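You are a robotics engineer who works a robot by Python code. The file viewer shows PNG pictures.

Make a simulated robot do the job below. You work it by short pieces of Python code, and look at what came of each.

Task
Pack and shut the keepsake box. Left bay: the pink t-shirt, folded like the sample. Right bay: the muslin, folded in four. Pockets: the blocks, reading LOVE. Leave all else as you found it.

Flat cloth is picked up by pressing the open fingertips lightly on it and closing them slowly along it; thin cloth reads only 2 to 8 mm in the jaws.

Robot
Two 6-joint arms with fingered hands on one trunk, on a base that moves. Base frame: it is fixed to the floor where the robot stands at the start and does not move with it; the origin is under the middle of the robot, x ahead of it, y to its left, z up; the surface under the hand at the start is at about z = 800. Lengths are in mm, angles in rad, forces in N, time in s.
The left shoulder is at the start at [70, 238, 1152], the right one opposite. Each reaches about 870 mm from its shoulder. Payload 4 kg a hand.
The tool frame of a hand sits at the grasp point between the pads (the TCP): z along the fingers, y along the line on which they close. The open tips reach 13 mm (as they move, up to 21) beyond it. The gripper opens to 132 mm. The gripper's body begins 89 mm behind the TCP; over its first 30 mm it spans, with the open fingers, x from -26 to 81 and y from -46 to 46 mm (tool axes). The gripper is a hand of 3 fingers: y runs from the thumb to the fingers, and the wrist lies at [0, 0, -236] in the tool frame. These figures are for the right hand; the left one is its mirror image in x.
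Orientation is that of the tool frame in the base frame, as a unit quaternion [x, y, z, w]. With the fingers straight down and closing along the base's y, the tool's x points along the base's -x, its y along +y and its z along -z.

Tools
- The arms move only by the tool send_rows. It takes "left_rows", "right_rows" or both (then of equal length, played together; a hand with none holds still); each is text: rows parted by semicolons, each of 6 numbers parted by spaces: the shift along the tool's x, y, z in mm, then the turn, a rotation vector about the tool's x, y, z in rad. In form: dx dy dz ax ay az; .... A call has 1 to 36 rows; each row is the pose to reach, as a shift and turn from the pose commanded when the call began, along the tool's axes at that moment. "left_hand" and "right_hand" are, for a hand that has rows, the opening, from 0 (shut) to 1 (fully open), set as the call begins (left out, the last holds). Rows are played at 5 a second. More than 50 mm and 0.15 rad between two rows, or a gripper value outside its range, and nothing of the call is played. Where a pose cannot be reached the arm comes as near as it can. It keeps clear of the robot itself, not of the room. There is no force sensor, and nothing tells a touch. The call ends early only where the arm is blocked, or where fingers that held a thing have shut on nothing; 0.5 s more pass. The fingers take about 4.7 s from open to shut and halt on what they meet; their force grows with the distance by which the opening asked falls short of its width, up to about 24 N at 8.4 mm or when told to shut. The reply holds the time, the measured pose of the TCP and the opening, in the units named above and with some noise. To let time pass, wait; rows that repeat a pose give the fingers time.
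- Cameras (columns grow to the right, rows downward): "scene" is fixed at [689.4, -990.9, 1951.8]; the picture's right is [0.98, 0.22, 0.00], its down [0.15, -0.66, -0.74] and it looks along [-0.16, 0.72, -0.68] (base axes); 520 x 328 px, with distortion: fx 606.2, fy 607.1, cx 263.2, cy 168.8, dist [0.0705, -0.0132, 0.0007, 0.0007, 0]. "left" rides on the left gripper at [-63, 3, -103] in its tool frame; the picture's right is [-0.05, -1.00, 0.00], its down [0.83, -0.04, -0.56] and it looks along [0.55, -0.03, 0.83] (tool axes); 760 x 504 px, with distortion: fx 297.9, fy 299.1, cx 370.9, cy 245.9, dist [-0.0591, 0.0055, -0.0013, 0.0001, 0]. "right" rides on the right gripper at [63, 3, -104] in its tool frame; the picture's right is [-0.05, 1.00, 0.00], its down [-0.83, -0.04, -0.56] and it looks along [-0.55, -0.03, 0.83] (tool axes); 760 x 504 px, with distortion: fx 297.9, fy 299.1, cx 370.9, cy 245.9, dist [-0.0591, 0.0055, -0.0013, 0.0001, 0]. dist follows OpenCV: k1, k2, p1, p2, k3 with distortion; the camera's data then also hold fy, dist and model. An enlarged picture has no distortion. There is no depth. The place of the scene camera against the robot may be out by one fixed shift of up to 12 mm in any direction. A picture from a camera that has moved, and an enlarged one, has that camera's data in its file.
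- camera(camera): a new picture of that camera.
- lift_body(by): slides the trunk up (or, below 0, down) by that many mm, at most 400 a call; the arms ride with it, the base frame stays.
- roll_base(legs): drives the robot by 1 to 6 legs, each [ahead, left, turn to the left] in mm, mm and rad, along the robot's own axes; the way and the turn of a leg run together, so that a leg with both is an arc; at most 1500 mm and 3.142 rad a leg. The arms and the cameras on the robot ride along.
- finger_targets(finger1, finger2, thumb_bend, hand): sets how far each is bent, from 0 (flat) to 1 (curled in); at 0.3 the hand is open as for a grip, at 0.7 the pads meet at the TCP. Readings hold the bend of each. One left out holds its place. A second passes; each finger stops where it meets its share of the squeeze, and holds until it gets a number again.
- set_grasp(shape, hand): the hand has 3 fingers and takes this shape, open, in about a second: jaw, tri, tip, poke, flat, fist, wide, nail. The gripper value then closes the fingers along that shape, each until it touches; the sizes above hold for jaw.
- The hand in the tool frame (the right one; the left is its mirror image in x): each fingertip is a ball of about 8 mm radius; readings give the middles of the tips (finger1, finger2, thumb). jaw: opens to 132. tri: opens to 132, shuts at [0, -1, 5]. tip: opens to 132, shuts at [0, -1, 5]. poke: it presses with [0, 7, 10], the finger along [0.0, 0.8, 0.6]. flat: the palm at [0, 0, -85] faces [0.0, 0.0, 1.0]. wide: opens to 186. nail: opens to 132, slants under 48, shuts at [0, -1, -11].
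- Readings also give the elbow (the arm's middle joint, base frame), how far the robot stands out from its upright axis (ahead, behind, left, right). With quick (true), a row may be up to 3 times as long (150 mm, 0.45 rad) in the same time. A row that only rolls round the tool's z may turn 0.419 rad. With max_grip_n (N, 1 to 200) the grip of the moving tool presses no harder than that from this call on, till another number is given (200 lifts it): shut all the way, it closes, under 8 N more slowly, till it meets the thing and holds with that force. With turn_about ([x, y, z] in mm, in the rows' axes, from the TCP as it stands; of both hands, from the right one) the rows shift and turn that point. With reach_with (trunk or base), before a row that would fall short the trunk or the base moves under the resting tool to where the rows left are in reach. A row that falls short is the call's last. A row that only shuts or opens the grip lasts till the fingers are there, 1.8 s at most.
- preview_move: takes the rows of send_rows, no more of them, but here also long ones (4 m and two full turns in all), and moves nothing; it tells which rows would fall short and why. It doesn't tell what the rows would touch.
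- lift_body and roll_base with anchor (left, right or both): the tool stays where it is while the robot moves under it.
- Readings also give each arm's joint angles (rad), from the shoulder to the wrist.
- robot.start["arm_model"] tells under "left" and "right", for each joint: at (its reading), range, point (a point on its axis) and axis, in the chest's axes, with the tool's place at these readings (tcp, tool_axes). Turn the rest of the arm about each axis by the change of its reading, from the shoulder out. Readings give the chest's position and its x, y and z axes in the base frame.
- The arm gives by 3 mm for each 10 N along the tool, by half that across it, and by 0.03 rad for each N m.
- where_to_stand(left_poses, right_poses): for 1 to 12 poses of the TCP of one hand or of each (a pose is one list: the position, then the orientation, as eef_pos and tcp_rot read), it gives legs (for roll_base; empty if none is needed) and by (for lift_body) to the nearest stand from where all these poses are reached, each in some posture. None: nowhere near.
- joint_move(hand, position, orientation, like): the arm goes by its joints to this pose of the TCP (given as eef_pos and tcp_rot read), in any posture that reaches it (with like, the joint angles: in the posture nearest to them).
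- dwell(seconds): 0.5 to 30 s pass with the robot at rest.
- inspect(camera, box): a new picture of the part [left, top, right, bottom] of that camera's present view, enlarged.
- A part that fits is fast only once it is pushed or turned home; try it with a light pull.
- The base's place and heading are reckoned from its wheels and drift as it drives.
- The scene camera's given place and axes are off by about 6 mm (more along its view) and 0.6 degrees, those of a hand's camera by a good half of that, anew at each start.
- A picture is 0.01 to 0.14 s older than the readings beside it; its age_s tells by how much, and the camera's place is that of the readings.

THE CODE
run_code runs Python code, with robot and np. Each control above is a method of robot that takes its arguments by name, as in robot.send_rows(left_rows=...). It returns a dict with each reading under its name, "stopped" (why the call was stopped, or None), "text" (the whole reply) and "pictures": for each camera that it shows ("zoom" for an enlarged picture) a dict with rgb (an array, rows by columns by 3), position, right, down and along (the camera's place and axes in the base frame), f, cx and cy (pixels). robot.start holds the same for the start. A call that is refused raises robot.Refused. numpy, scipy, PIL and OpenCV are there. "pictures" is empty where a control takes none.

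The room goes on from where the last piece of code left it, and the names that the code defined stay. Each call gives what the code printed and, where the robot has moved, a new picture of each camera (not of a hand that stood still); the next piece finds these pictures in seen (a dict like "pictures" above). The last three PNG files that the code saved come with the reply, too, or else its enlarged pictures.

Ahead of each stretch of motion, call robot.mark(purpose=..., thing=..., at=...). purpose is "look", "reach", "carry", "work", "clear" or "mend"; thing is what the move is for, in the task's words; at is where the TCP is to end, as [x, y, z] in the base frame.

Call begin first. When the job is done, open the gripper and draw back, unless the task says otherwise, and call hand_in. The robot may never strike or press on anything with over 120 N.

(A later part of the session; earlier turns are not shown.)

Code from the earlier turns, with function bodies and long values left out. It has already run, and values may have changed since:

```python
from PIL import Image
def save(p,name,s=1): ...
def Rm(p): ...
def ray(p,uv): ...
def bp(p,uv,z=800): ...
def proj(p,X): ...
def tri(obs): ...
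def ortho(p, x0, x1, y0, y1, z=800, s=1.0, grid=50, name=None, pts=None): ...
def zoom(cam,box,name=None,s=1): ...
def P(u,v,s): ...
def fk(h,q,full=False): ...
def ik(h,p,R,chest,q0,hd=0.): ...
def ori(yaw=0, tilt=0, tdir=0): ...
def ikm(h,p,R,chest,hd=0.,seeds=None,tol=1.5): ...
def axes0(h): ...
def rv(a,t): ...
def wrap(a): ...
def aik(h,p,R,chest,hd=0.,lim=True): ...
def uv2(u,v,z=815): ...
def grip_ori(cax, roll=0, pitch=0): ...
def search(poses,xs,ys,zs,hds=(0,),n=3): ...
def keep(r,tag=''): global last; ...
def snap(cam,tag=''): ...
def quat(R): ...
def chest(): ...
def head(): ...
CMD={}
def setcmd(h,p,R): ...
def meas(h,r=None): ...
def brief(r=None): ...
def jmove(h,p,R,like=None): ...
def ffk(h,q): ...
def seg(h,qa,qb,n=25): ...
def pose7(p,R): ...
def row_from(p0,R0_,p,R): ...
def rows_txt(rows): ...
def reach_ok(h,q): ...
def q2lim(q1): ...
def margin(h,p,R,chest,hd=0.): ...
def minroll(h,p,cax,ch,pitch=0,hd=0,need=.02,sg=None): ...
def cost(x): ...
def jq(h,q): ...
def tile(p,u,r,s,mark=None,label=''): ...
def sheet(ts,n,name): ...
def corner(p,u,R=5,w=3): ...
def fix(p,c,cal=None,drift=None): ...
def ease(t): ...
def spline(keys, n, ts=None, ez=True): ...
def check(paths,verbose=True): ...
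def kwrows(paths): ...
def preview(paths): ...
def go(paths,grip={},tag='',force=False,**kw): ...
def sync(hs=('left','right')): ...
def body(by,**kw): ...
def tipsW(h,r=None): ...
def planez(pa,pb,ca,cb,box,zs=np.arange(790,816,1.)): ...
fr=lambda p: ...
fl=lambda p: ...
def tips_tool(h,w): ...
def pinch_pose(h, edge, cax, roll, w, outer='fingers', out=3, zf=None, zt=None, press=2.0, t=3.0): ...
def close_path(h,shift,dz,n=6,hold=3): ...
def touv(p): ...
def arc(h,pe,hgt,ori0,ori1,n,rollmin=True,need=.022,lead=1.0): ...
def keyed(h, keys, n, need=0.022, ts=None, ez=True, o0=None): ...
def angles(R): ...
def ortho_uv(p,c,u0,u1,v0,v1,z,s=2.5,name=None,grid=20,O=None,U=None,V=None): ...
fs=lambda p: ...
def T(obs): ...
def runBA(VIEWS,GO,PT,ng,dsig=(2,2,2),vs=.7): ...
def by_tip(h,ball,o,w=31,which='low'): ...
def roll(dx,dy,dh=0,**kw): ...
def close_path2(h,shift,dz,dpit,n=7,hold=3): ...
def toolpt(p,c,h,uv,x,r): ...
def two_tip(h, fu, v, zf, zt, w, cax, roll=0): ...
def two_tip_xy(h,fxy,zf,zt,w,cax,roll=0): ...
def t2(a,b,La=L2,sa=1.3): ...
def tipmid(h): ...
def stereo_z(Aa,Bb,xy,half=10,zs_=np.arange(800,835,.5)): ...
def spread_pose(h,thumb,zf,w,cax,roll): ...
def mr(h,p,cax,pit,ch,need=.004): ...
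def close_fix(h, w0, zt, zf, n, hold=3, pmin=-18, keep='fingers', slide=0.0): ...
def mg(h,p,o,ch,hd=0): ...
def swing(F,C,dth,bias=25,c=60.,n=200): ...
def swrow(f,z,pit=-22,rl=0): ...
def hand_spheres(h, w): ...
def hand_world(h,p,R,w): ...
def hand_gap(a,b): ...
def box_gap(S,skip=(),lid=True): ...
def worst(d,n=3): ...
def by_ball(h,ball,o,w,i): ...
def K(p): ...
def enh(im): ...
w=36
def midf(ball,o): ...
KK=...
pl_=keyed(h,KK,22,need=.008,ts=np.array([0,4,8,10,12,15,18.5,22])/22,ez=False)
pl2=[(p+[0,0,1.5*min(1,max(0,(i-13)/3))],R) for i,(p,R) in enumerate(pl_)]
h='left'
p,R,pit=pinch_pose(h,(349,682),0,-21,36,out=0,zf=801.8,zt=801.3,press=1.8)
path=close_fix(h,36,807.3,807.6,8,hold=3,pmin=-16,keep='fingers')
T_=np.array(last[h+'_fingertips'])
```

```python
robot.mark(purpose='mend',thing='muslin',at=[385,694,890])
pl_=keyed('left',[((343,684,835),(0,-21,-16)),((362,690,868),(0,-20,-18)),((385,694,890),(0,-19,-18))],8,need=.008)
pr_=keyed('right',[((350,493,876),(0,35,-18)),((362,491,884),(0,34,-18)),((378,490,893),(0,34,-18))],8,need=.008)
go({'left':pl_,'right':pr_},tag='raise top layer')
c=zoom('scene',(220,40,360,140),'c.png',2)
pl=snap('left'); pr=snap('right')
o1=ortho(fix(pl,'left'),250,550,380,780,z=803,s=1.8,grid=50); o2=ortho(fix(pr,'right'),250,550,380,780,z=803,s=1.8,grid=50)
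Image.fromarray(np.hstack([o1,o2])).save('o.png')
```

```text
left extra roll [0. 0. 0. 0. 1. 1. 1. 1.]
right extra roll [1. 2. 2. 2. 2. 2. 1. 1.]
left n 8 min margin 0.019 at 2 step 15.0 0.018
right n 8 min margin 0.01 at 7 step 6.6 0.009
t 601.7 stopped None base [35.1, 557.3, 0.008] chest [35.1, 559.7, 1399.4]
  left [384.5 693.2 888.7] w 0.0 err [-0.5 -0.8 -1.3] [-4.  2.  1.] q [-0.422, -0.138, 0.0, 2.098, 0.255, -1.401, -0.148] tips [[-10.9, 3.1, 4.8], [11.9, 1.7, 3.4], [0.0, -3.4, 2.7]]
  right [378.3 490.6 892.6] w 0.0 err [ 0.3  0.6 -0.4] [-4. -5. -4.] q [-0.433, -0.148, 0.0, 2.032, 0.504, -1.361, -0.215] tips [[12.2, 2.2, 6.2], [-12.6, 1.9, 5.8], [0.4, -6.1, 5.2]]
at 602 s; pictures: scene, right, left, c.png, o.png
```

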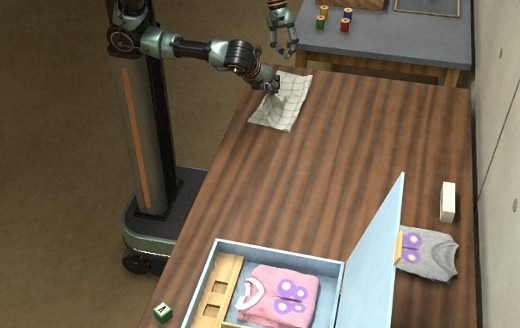

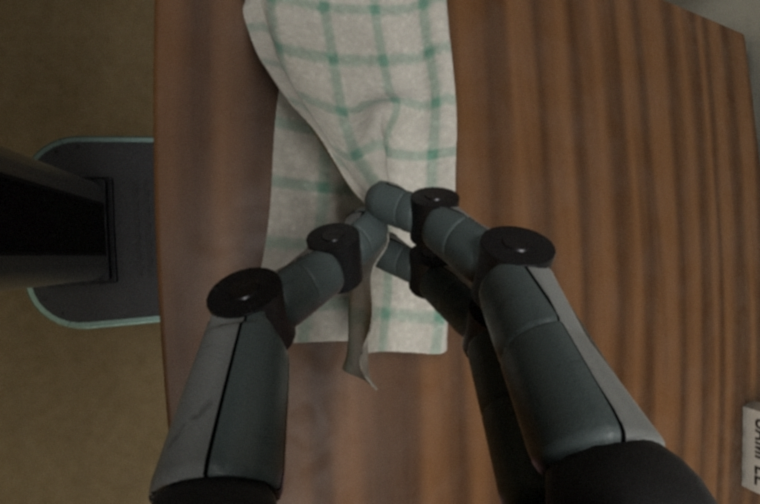

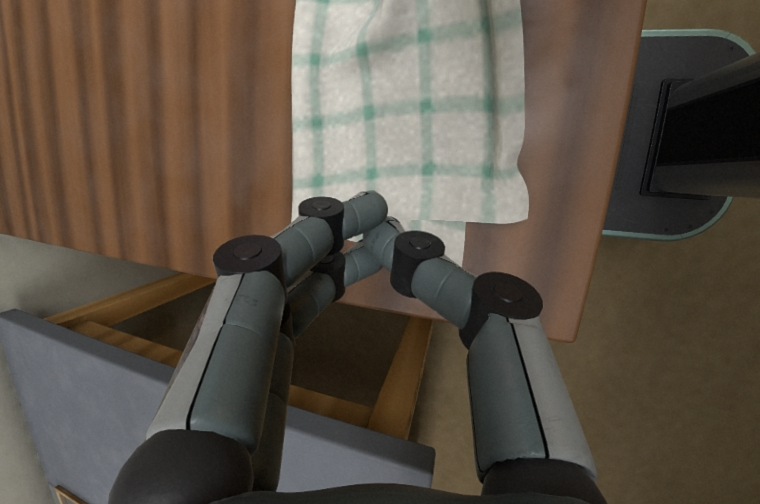

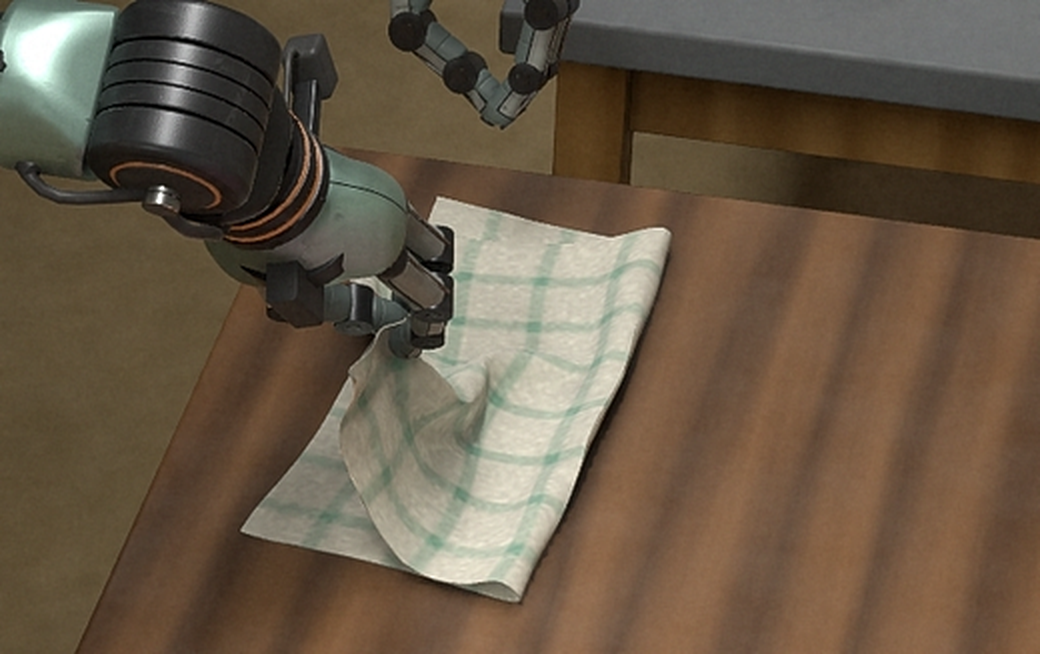

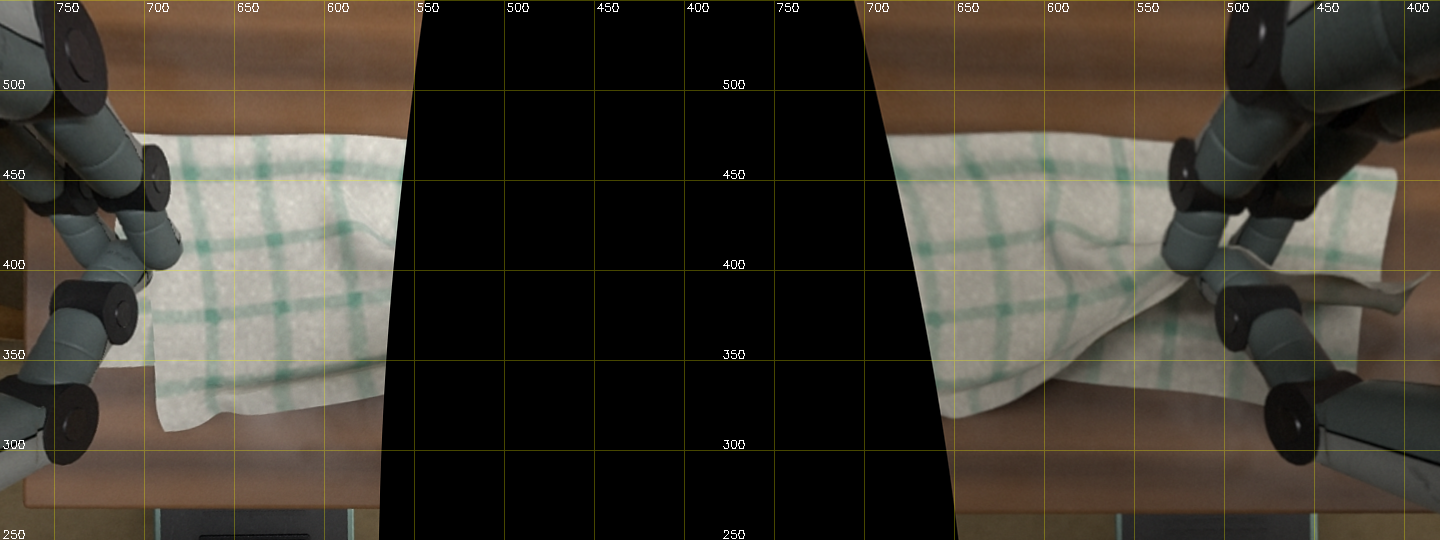

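```python
a=zoom('left',(380,0,560,240)); b=zoom('right',(220,0,400,210))
Image.fromarray(np.hstack([enh(a['rgb']),enh(b['rgb'])])).save('z.png')
af=fix(a,'left'); bf=fix(b,'right'); print(af['position'],bf['position'])
```

```text
[ 351.86  666.78 1004.69] [ 339.33  485.35 1006.35]
at 602 s; pictures: z.png
```

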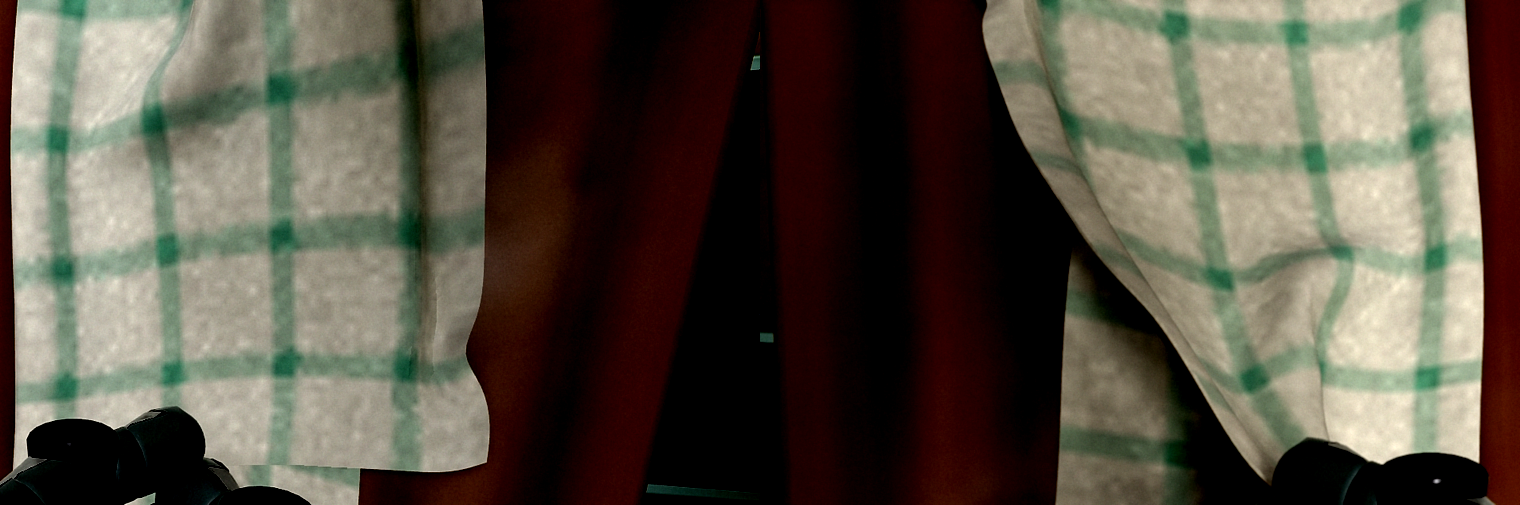

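```python
print('e2',tri([(af,(485,225)),(bf,(233,72))]))
print('e3',tri([(af,(485,45)),(bf,(274,160))]))
print('c2',tri([(af,(410,230)),(bf,(310,125))]))
print('c3',tri([(af,(408,65)),(bf,(362,245))]))
print('d2',tri([(af,(281,235)),(bf,(439,155))]))
print('d3',tri([(af,(280,90)),(bf,(459,277))]))
for uv in [(488,462),(468,365),(405,368),(360,470),(60,385)]: print(uv,bp(af,uv,803),bp(af,uv,810))
ch=np.array(chest())
for dx,dy in ((0,0),(0,-35),(-200,0),(-240,0),(-240,-40)):
    print(dx,dy,'left',mr('left',(335,675,813),0,0,ch+[dx,dy,0]),'right',mr('right',(378,490,893),0,-18,ch+[dx,dy,0]))
```

```text
e2 (array([322.74, 625.12, 819.04]), [0.9202809639968285, 0.9202809639968949])
e3 (array([332.14, 591.77, 837.33]), [0.34108503670463064, 0.341085036704747])
c2 (array([341.02, 623.18, 805.82]), [0.4117849753357242, 0.41178497533570363])
c3 (array([350.49, 584.81, 815.7 ]), [2.5083456336990246, 2.5083456336989873])
d2 (array([379.1 , 623.04, 800.83]), [0.37180819505677826, 0.3718081950567037])
d3 (array([382.84, 583.73, 803.92]), [0.28108017253764545, 0.2810801725375942])
(488, 462) [309.54 688.91 803.  ] [311.01 688.14 810.  ]
(468, 365) [319.64 660.35 803.  ] [320.76 660.57 810.  ]
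(405, 368) [337.29 662.06 803.  ] [337.79 662.22 810.  ]
(360, 470) [346.68 694.98 803.  ] [346.86 694.   810.  ]
(60, 385) [455.51 673.71 803.  ] [451.91 673.47 810.  ]
0 0 left 21 right 36
0 -35 left 12 right None
-200 0 left 11 right 27
-240 0 left 3 right 23
-240 -40 left 0 right 32
at 602 s; pictures: none, as the robot has not moved
```

```python
w=44; h='left'
def th(ball,o): return by_tip(h,ball,o,w,'thumb')
KK=[th((318,640,868),(0,-29,-12)),th((304,606,836),(0,-37,-8)),th((310,601,823),(0,-38,-7)),th((331,602,821),(0,-38,-7)),th((329,627,816),(0,-32,-7)),th((327,662,814.5),(0,-25,-6))]
pl_=keyed(h,KK,19,need=.006,ts=np.array([0,4.5,8,10,12.5,15.5,19])/19,ez=False)
for p,R in pl_: print((tips_tool(h,w)@R.T+p).round(0).ravel(),hand_gap(hand_world('left',p,R,w),hand_world('right',*CMD['right'],0)))
print(preview({'left':pl_}))
```

```text
left extra roll [1. 2. 3. 4. 4. 4. 4. 4. 3. 3. 3. 2. 2. 2. 1. 1. 1. 0. 0.]
[404. 669. 898. 406. 691. 889. 346. 680. 877.] 140.7
[394. 657. 896. 397. 678. 886. 336. 668. 875.] 135.4
[386. 645. 893. 389. 666. 881. 328. 656. 873.] 125.8
[380. 634. 889. 383. 655. 877. 321. 645. 870.] 115.3
[375. 624. 884. 377. 644. 870. 315. 634. 866.] 105.5
[369. 613. 874. 372. 632. 860. 310. 623. 857.] 96.6
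[366. 603. 862. 368. 621. 847. 306. 612. 846.] 91.0
[364. 596. 852. 366. 614. 836. 304. 606. 836.] 89.5
[366. 593. 843. 368. 611. 828. 306. 602. 828.] 90.3
[370. 591. 838. 372. 609. 822. 310. 601. 823.] 91.2
[379. 591. 837. 381. 610. 821. 319. 601. 822.] 91.1
[390. 592. 836. 391. 610. 821. 329. 602. 822.] 91.8
[391. 594. 835. 393. 612. 820. 331. 603. 820.] 94.0
[391. 601. 833. 392. 620. 818. 330. 611. 818.] 101.6
[390. 612. 830. 391. 631. 817. 329. 622. 817.] 111.5
[389. 621. 829. 391. 641. 816. 329. 632. 816.] 118.6
[389. 630. 827. 390. 651. 816. 328. 641. 815.] 122.5
[388. 640. 826. 390. 662. 815. 328. 651. 815.] 126.3
[388. 651. 825. 389. 673. 815. 327. 662. 814.] 130.6
True
at 602 s; pictures: scene
```

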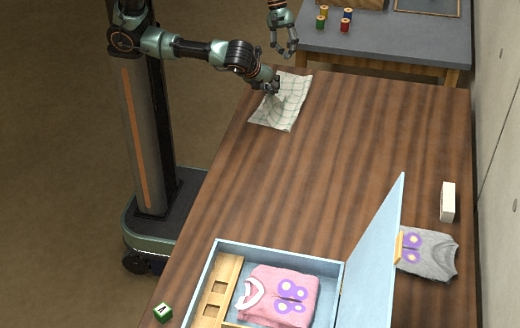

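```python
robot.mark(purpose='mend',thing='muslin',at=pl_[-1][0].tolist())
go({'left':pl_},{'left':44},tag='thumb under edge')
print(tipsW('left'))
a=zoom('left',(250,80,510,340),'a.png')
```

```text
left n 19 min margin 0.015 at 1 step 16.1 0.058
t 606.7 stopped None base [35.1, 557.3, 0.008] chest [35.0, 559.8, 1399.4]
  left [357.3 663.3 820.3] w 44.9 err [-0.64 -0.43 -1.19] [1. 2. 2.] q [-0.344, -0.141, 0.0, 1.831, 0.311, -1.419, -0.122] tips [[-11.9, 29.9, 4.6], [11.7, 30.5, 4.8], [-0.7, -30.7, 3.4]]
  right [378.1 490.8 892.5] w 0.0 err [ 0.1  0.8 -0.5] [-4. -5. -4.] q [-0.433, -0.148, 0.0, 2.032, 0.504, -1.36, -0.215] tips [[12.2, 2.2, 6.2], [-12.6, 1.9, 5.8], [0.4, -6.1, 5.2]]
[[386.99 650.64 824.19]
 [388.57 671.96 814.18]
 [327.05 661.16 814.39]]
at 607 s; pictures: scene, left, a.png
```

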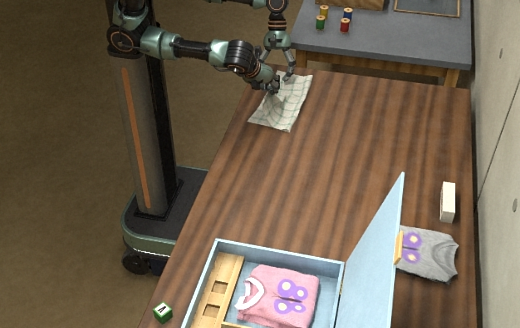

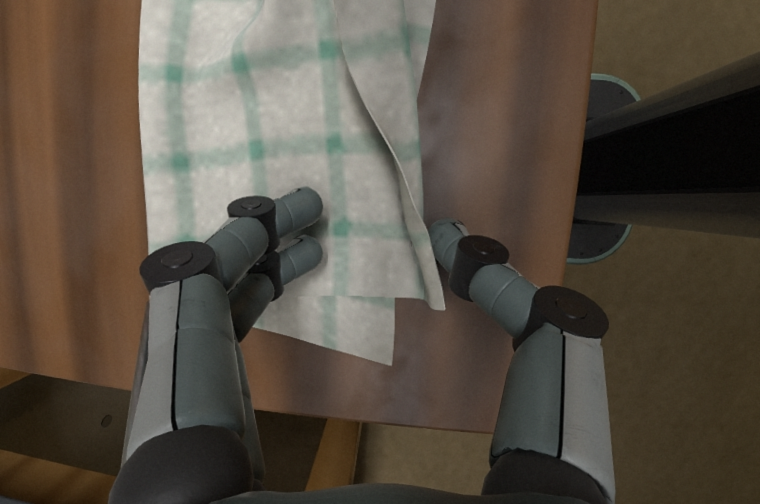

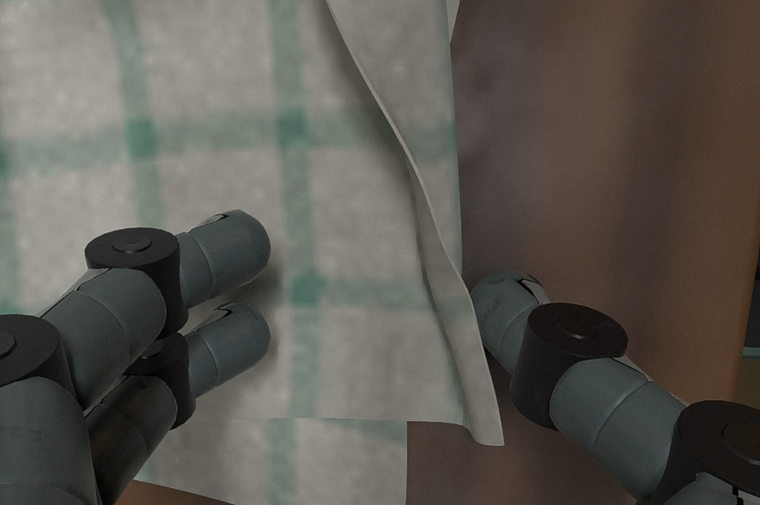

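```python
h='left'
path=close_fix(h,44,815.5,813.3,9,hold=3,pmin=-12,keep='thumb',slide=3.)
print([ (p.round(0),np.round(angles(R))) for p,R in path[::3]])
go({h:path},{h:0},tag='pinch edge left')
T_=np.array(last[h+'_fingertips']); print(h,tipsW(h),'gap',T_[:2,1].mean()-T_[2,1])
a=zoom('left',(250,80,510,340),'a.png')
```

```text
[(array([356., 664., 821.]), array([  0., -25.,  -4.])), (array([350., 664., 821.]), array([  0., -25.,  -5.])), (array([344., 664., 821.]), array([  0., -25.,  -7.])), (array([340., 664., 821.]), array([  0., -25., -10.]))]
left n 12 min margin 0.012 at 8 step 2.2 0.042
t 609.5 stopped None base [35.1, 557.3, 0.008] chest [34.7, 559.7, 1399.4]
  left [339.1 663.  820. ] w 0.0 err [-0.58 -0.73 -1.02] [-2.  2.  3.] q [-0.447, -0.15, 0.0, 1.892, 0.328, -1.319, -0.185] tips [[-11.6, -1.6, 4.4], [11.9, 3.5, 4.5], [-0.5, -1.2, 2.6]]
  right [377.8 490.9 892.5] w 0.0 err [-0.2  0.9 -0.5] [-3. -3. -4.] q [-0.433, -0.148, 0.0, 2.032, 0.504, -1.36, -0.215] tips [[12.2, 2.2, 6.2], [-12.6, 1.9, 5.8], [0.4, -6.1, 5.2]]
left [[337.4  650.62 820.64]
 [344.12 671.88 811.63]
 [338.3  661.44 817.68]] gap 2.15
at 610 s; pictures: scene, left, a.png
```

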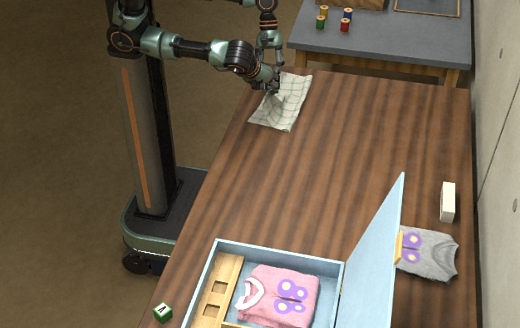

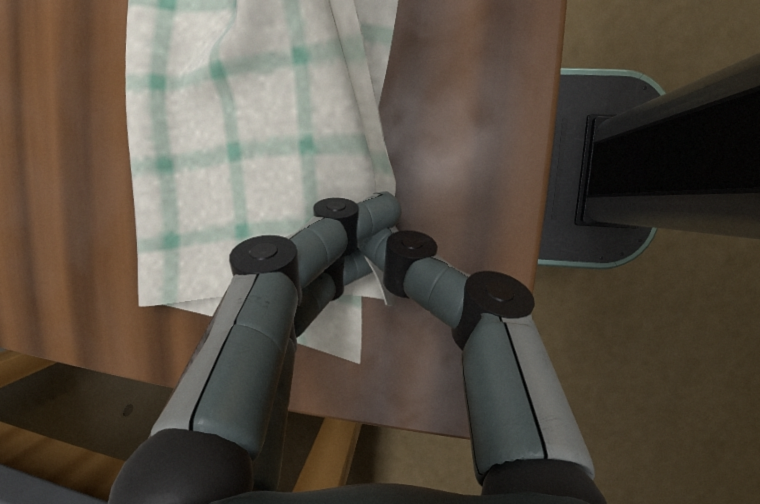

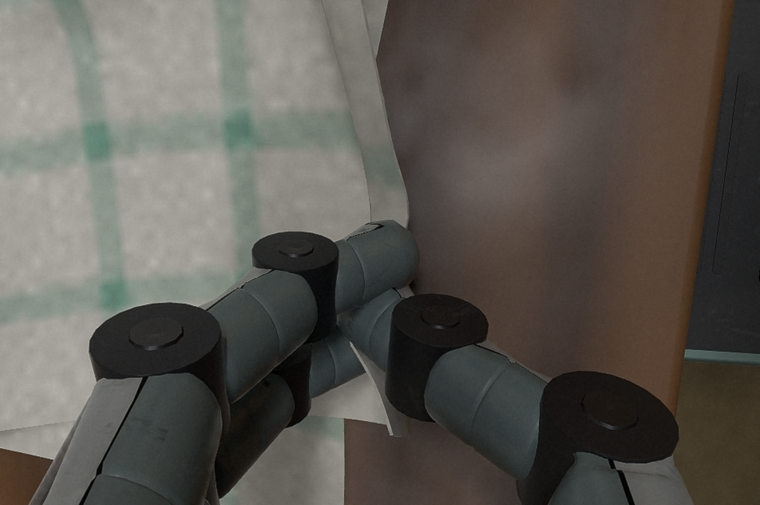

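```python
robot.mark(purpose='mend',thing='muslin',at=[415,694,905])
pl_=keyed('left',[((348,668,842),(0,-25,-12)),((378,683,880),(0,-22,-15)),((418,694,908),(0,-19,-15))],9,need=.008)
pr_=keyed('right',[((382,493,894),(0,36,-18)),((392,500,900),(0,37,-17)),((408,505,909),(0,37,-15))],9,need=.008)
print([round(np.linalg.norm(a_[0]-b_[0])) for a_,b_ in zip(pl_,pr_)])
go({'left':pl_,'right':pr_},tag='raise top layer 2')
c=zoom('scene',(220,40,360,140),'c.png',2)
pl=snap('left'); pr=snap('right')
o1=ortho(fix(pl,'left'),250,550,380,780,z=803,s=1.8,grid=50); o2=ortho(fix(pr,'right'),250,550,380,780,z=803,s=1.8,grid=50)
Image.fromarray(np.hstack([o1,o2])).save('o.png')
```

```text
right extra roll [0. 0. 1. 1. 1. 2. 2. 2. 2.]
[189, 186, 184, 183, 184, 185, 186, 188, 189]
left n 9 min margin 0.012 at 8 step 18.3 0.03
right n 9 min margin 0.018 at 0 step 5.7 0.014
t 611.9 stopped None base [35.1, 557.3, 0.008] chest [35.4, 559.8, 1399.4]
  left [418.2 693.6 906.9] w 0.0 err [ 0.2 -0.4 -1.1] [-2. -4.  8.] q [-0.278, -0.154, 0.0, 2.061, 0.204, -1.539, -0.091] tips [[-12.3, -3.8, 3.6], [11.9, 3.5, 4.5], [-0.6, -0.4, 1.3]]
  right [408.1 505.6 908. ] w 0.0 err [ 0.1  0.6 -1. ] [-0. -2. -8.] q [-0.298, -0.14, 0.0, 1.962, 0.56, -1.457, -0.138] tips [[12.2, 2.2, 6.2], [-12.6, 1.9, 5.8], [0.4, -6.1, 5.2]]
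at 614 s; pictures: scene, right, left, c.png, o.png
```

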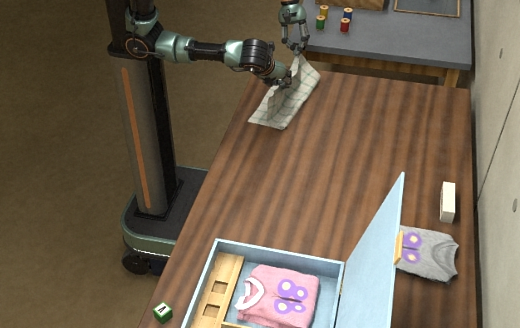

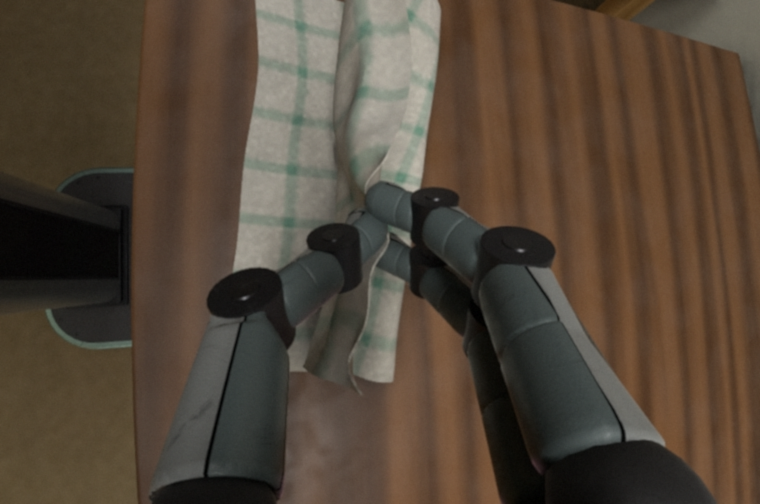

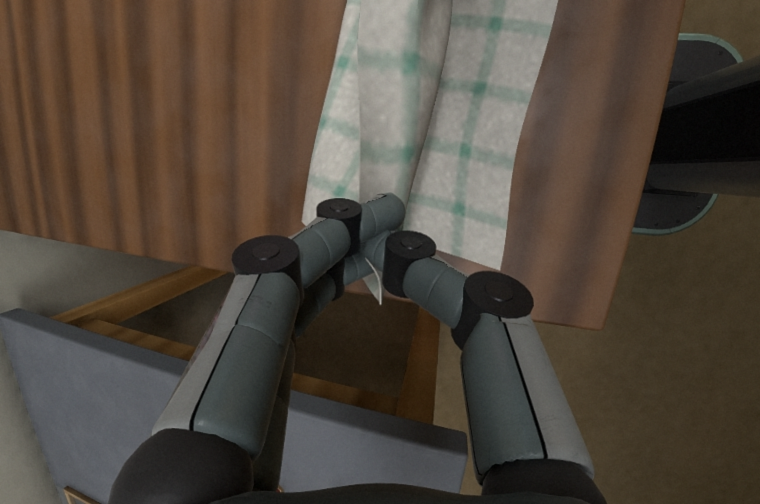

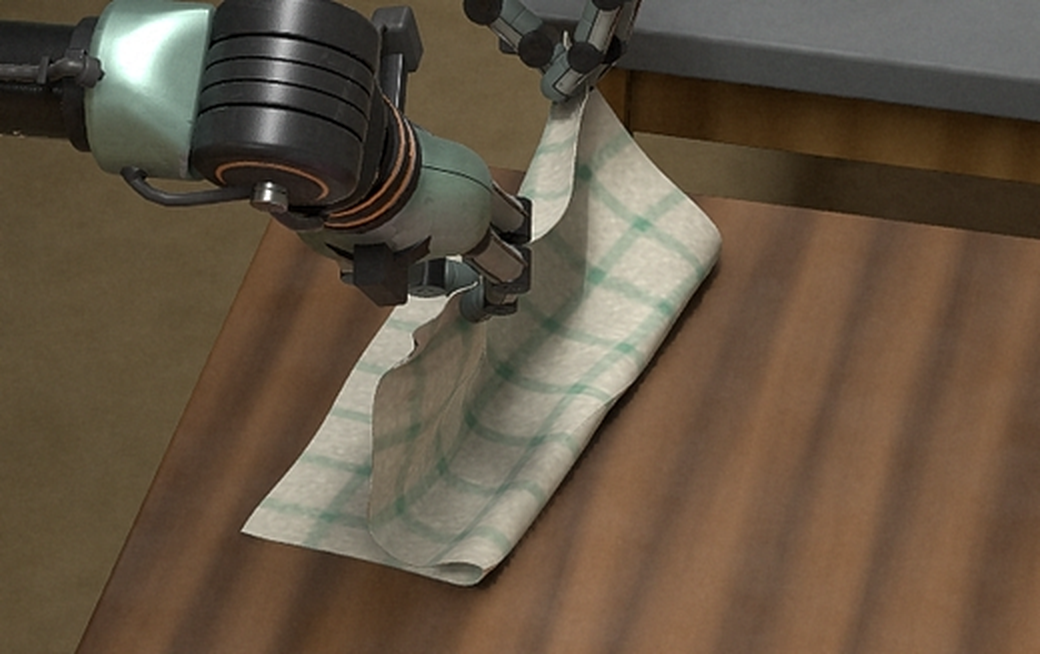

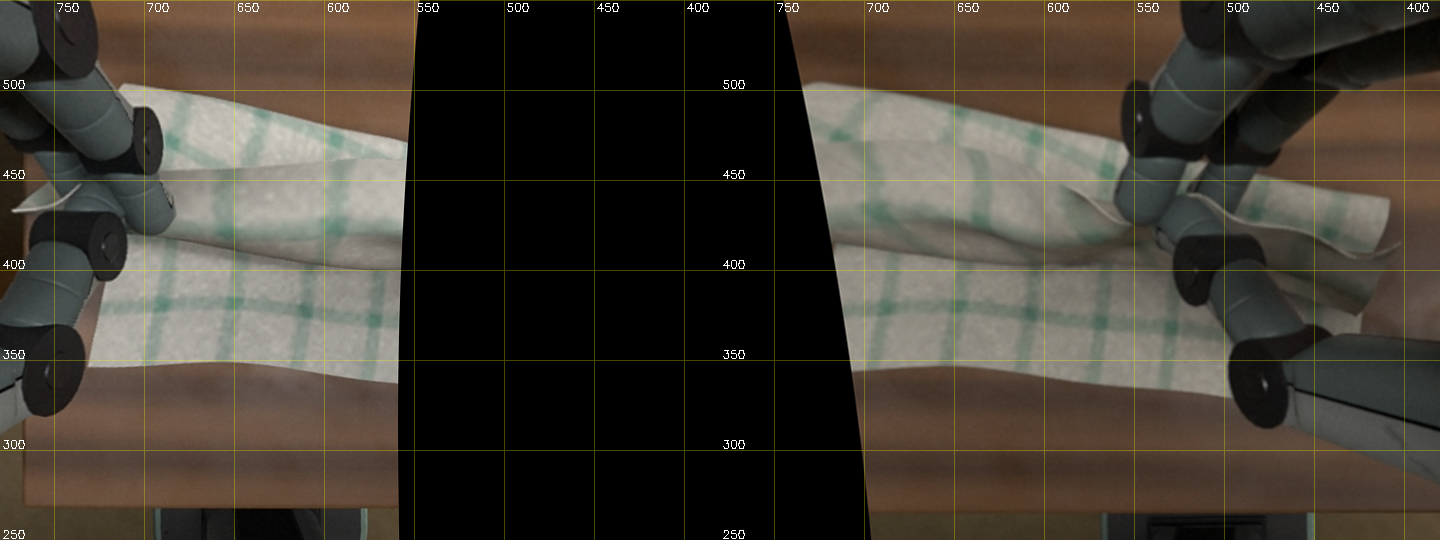

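```python
robot.mark(purpose='mend',thing='muslin',at=[500,696,942])
pl_=keyed('left',[((460,695,930),(0,-17,-10)),((505,696,941),(0,-14,-5))],7,need=.008)
pr_=keyed('right',[((448,505,932),(0,36,-10)),((492,505,943),(0,35,-5))],7,need=.008)
go({'left':pl_,'right':pr_},tag='top layer upright')
c=zoom('scene',(230,30,370,140),'c.png',2)
pl=snap('left'); pr=snap('right')
o1=ortho(fix(pl,'left'),250,550,380,780,z=803,s=1.8,grid=50); o2=ortho(fix(pr,'right'),250,550,380,780,z=803,s=1.8,grid=50)
Image.fromarray(np.hstack([o1,o2])).save('o.png')
```

```text
left extra roll [0. 1. 1. 1. 1. 1. 1.]
right extra roll [0. 1. 1. 1. 1. 1. 0.]
left n 7 min margin 0.009 at 6 step 17.6 0.037
right n 7 min margin 0.008 at 2 step 17.1 0.035
t 617.0 stopped None base [35.1, 557.3, 0.008] chest [36.5, 559.9, 1399.4]
  left [504.5 695.9 940.2] w 0.0 err [-0.5 -0.1 -0.8] [-4.  1.  4.] q [0.14, -0.157, 0.0, 1.777, 0.113, -1.827, 0.03] tips [[-12.3, -3.8, 3.6], [11.9, 2.6, 5.0], [-0.6, -0.4, 1.3]]
  right [491.5 505.3 942.9] w 0.0 err [-0.5  0.3 -0.1] [-4. -1. -3.] q [0.073, -0.15, 0.0, 1.756, 0.461, -1.716, 0.084] tips [[12.2, 2.2, 6.2], [-12.0, 0.8, 5.4], [0.4, -6.1, 5.2]]
at 618 s; pictures: scene, right, left, c.png, o.png
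```

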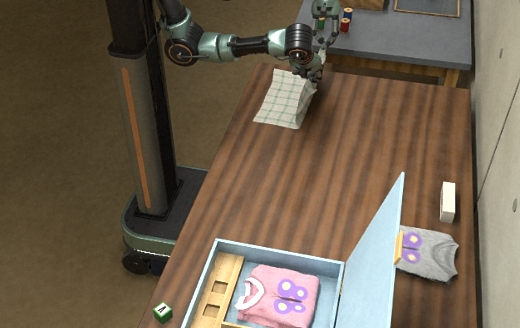

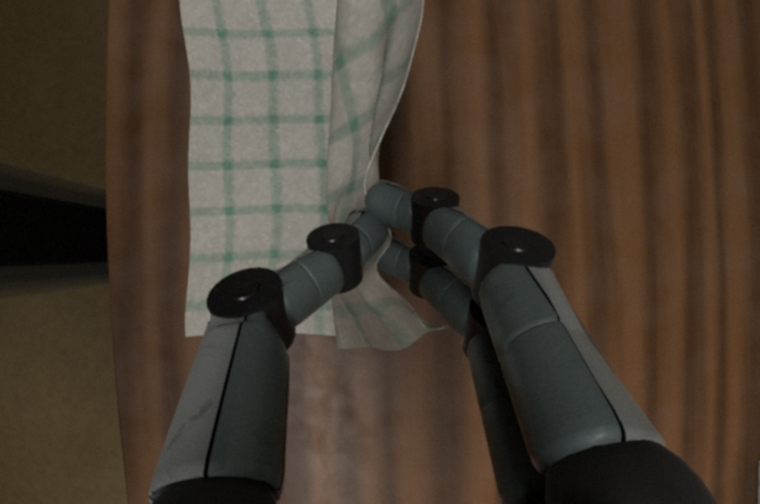

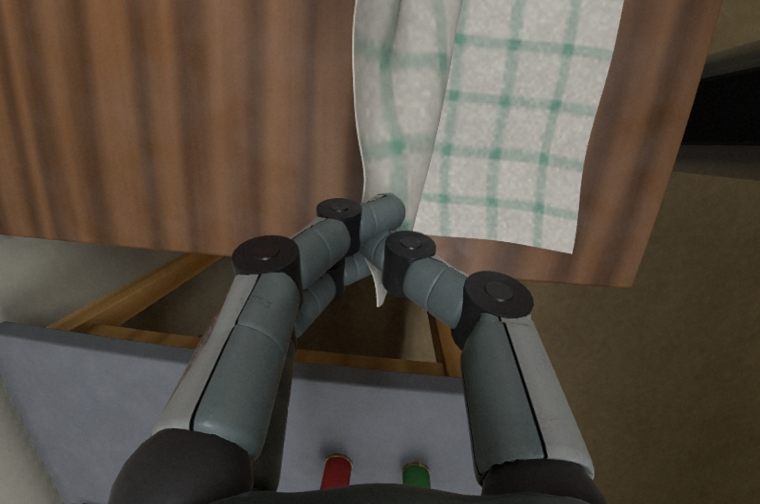

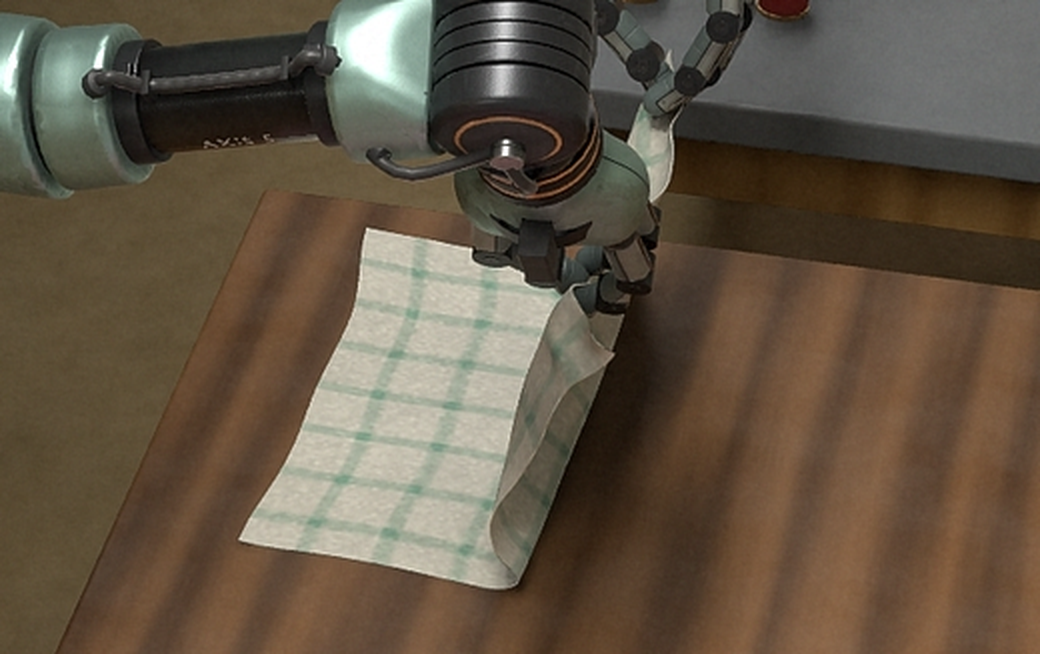

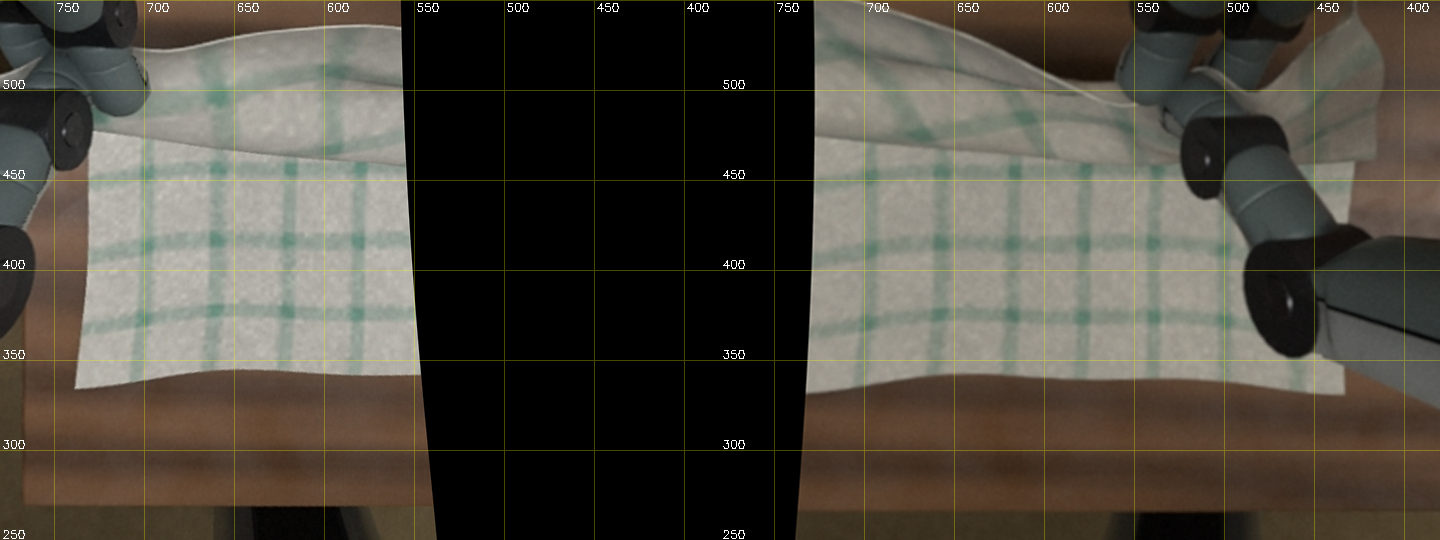

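```python
robot.mark(purpose='mend',thing='muslin',at=[368,704,830])
pl_=keyed('left',[((445,701,892),(0,-16,-16)),((395,704,848),(0,-17,-27)),((368,704,830),(0,-17,-33))],13,need=.008)
pr_=keyed('right',[((442,510,893),(0,37,-16)),((395,513,850),(0,38,-27)),((368,513,833),(0,38,-33))],13,need=.008)
print([round(np.linalg.norm(a_[0]-b_[0])) for a_,b_ in zip(pl_,pr_)])
for h,pa in (('left',pl_),('right',pr_)):
    S=hand_world(h,*pa[-1],0); print(h,(S[:,2]-S[:,3]).min())
go({'left':pl_,'right':pr_},tag='relay top layer')
c=zoom('scene',(220,50,350,140),'c.png',2)
pl=snap('left'); pr=snap('right')
o1=ortho(fix(pl,'left'),250,550,380,780,z=803,s=1.8,grid=50); o2=ortho(fix(pr,'right'),250,550,380,780,z=803,s=1.8,grid=50)
Image.fromarray(np.hstack([o1,o2])).save('o.png')
```

```text
left extra roll [1. 1. 1. 1. 1. 1. 1. 0. 0. 0. 0. 0. 0.]
right extra roll [0. 1. 1. 1. 1. 1. 1. 1. 1. 1. 1. 1. 1.]
[191, 191, 191, 191, 191, 191, 191, 191, 191, 191, 191, 191, 191]
left 813.0376280908262
right 816.6536744433838
left n 13 min margin 0.02 at 2 step 18.3 0.051
right n 13 min margin 0.01 at 6 step 17.3 0.051
t 621.8 stopped None base [35.1, 557.3, 0.008] chest [34.4, 559.8, 1399.4]
  left [367.8 702.6 829.4] w 0.0 err [-0.2 -1.4 -0.6] [-1. -2.  1.] q [-0.609, -0.122, 0.0, 1.946, 0.351, -0.824, -0.367] tips [[-12.3, -3.8, 3.6], [11.9, 2.6, 5.0], [-0.6, -0.4, 1.3]]
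  right [368.5 514.1 831.8] w 0.0 err [ 0.5  1.1 -1.2] [ 1. -0. -6.] q [-0.517, -0.147, 0.0, 1.785, 0.775, -0.939, -0.665] tips [[12.2, 2.2, 6.2], [-12.2, 2.4, 5.7], [0.4, -6.1, 5.2]]
at 624 s; pictures: scene, right, left, c.png, o.png
```

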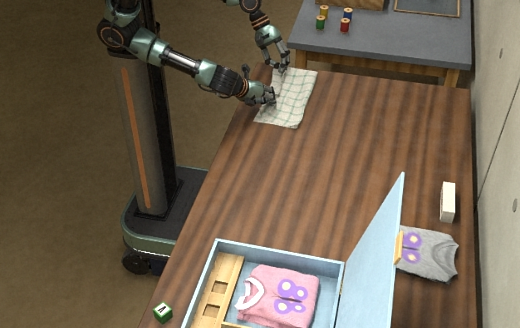

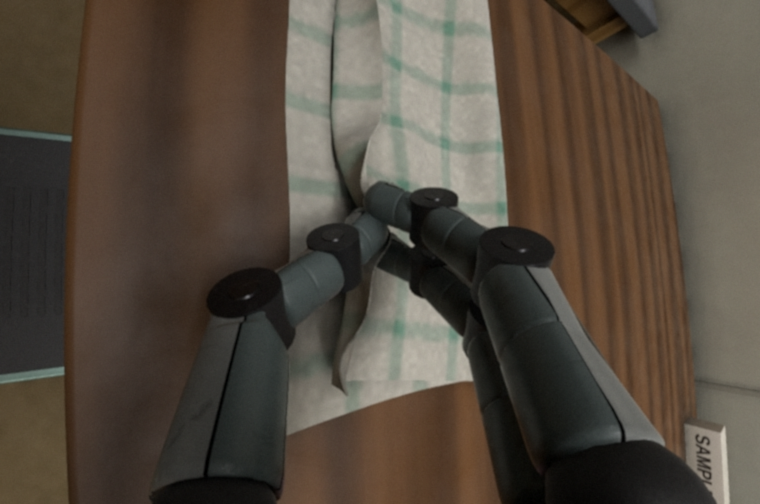

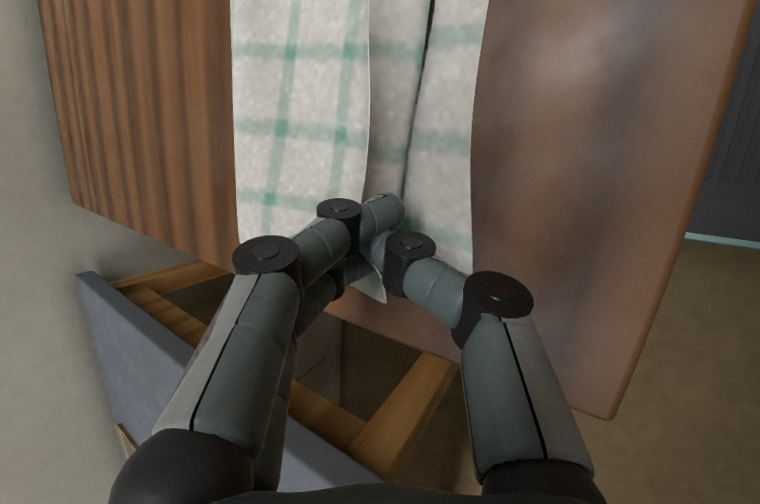

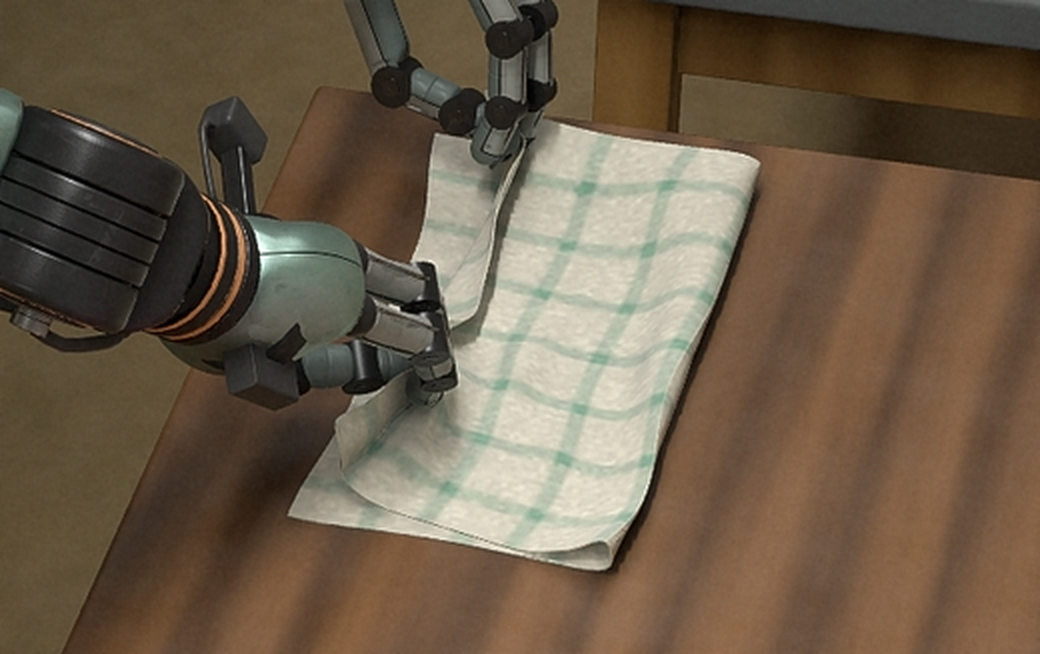

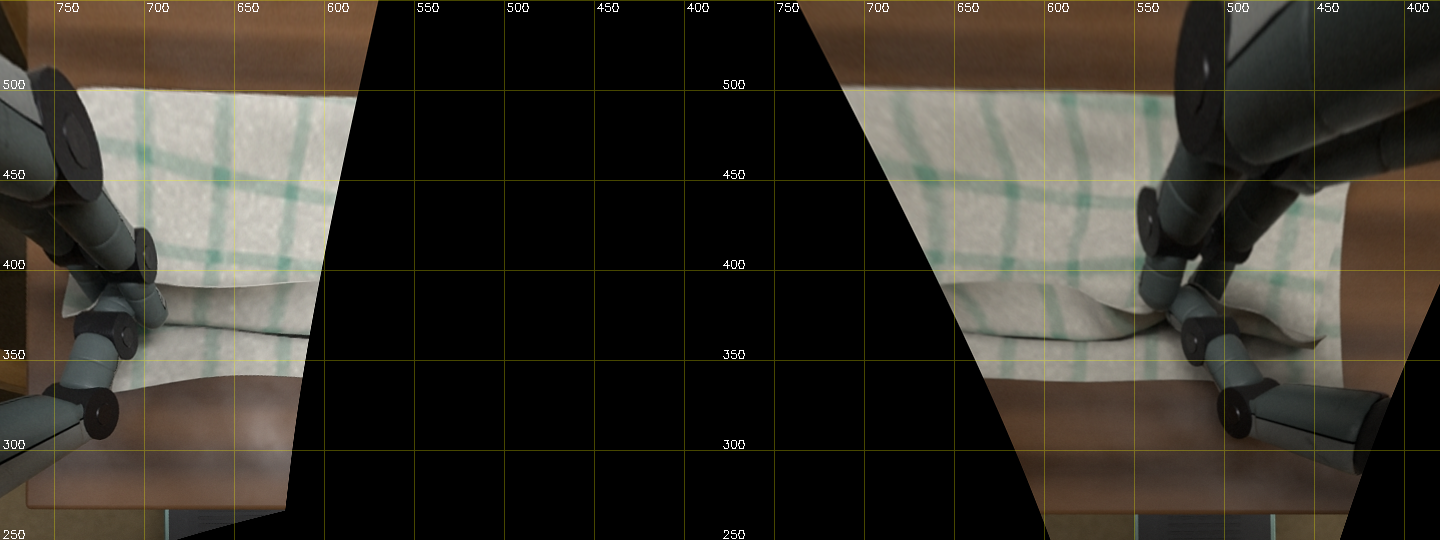

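```python
pl_=keyed('left',[((365,707,829),(0,-17,-36)),((358,708,827),(0,-17,-42))],6,need=.008)
pr_=keyed('right',[((365,510,832),(0,38,-36)),((358,509,829),(0,38,-42))],6,need=.008)
for h,pa in (('left',pl_),('right',pr_)):
    S=hand_world(h,*pa[-1],0); print(h,(S[:,2]-S[:,3]).min())
go({'left':pl_,'right':pr_},tag='taut edge')
c=zoom('scene',(220,50,350,140),'c.png',2)
pl=snap('left'); pr=snap('right')
o1=ortho(fix(pl,'left'),250,550,380,780,z=803,s=1.8,grid=50); o2=ortho(fix(pr,'right'),250,550,380,780,z=803,s=1.8,grid=50)
Image.fromarray(np.hstack([o1,o2])).save('o.png')
```

```text
left 809.2295002226001
right 811.7422741723409
left n 6 min margin 0.049 at 0 step 2.4 0.035
right n 6 min margin 0.011 at 1 step 2.5 0.035
t 630.9 stopped None base [35.1, 557.3, 0.008] chest [33.9, 559.9, 1399.4]
  left [357.7 706.7 825.9] w 0.0 err [-0.3 -1.3 -1.1] [ 2. -2.  3.] q [-0.688, -0.098, 0.0, 1.895, 0.546, -0.572, -0.581] tips [[-12.3, -3.8, 3.6], [11.9, 2.6, 5.0], [-0.6, -0.4, 1.3]]
  right [358.1 509.6 828.4] w 0.0 err [ 0.1  0.6 -0.6] [ 2.  1. -5.] q [-0.588, -0.138, 0.0, 1.754, 0.958, -0.782, -0.937] tips [[12.2, 2.2, 6.2], [-12.2, 2.4, 5.7], [0.4, -6.1, 5.2]]
at 631 s; pictures: scene, right, left, c.png, o.png
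```

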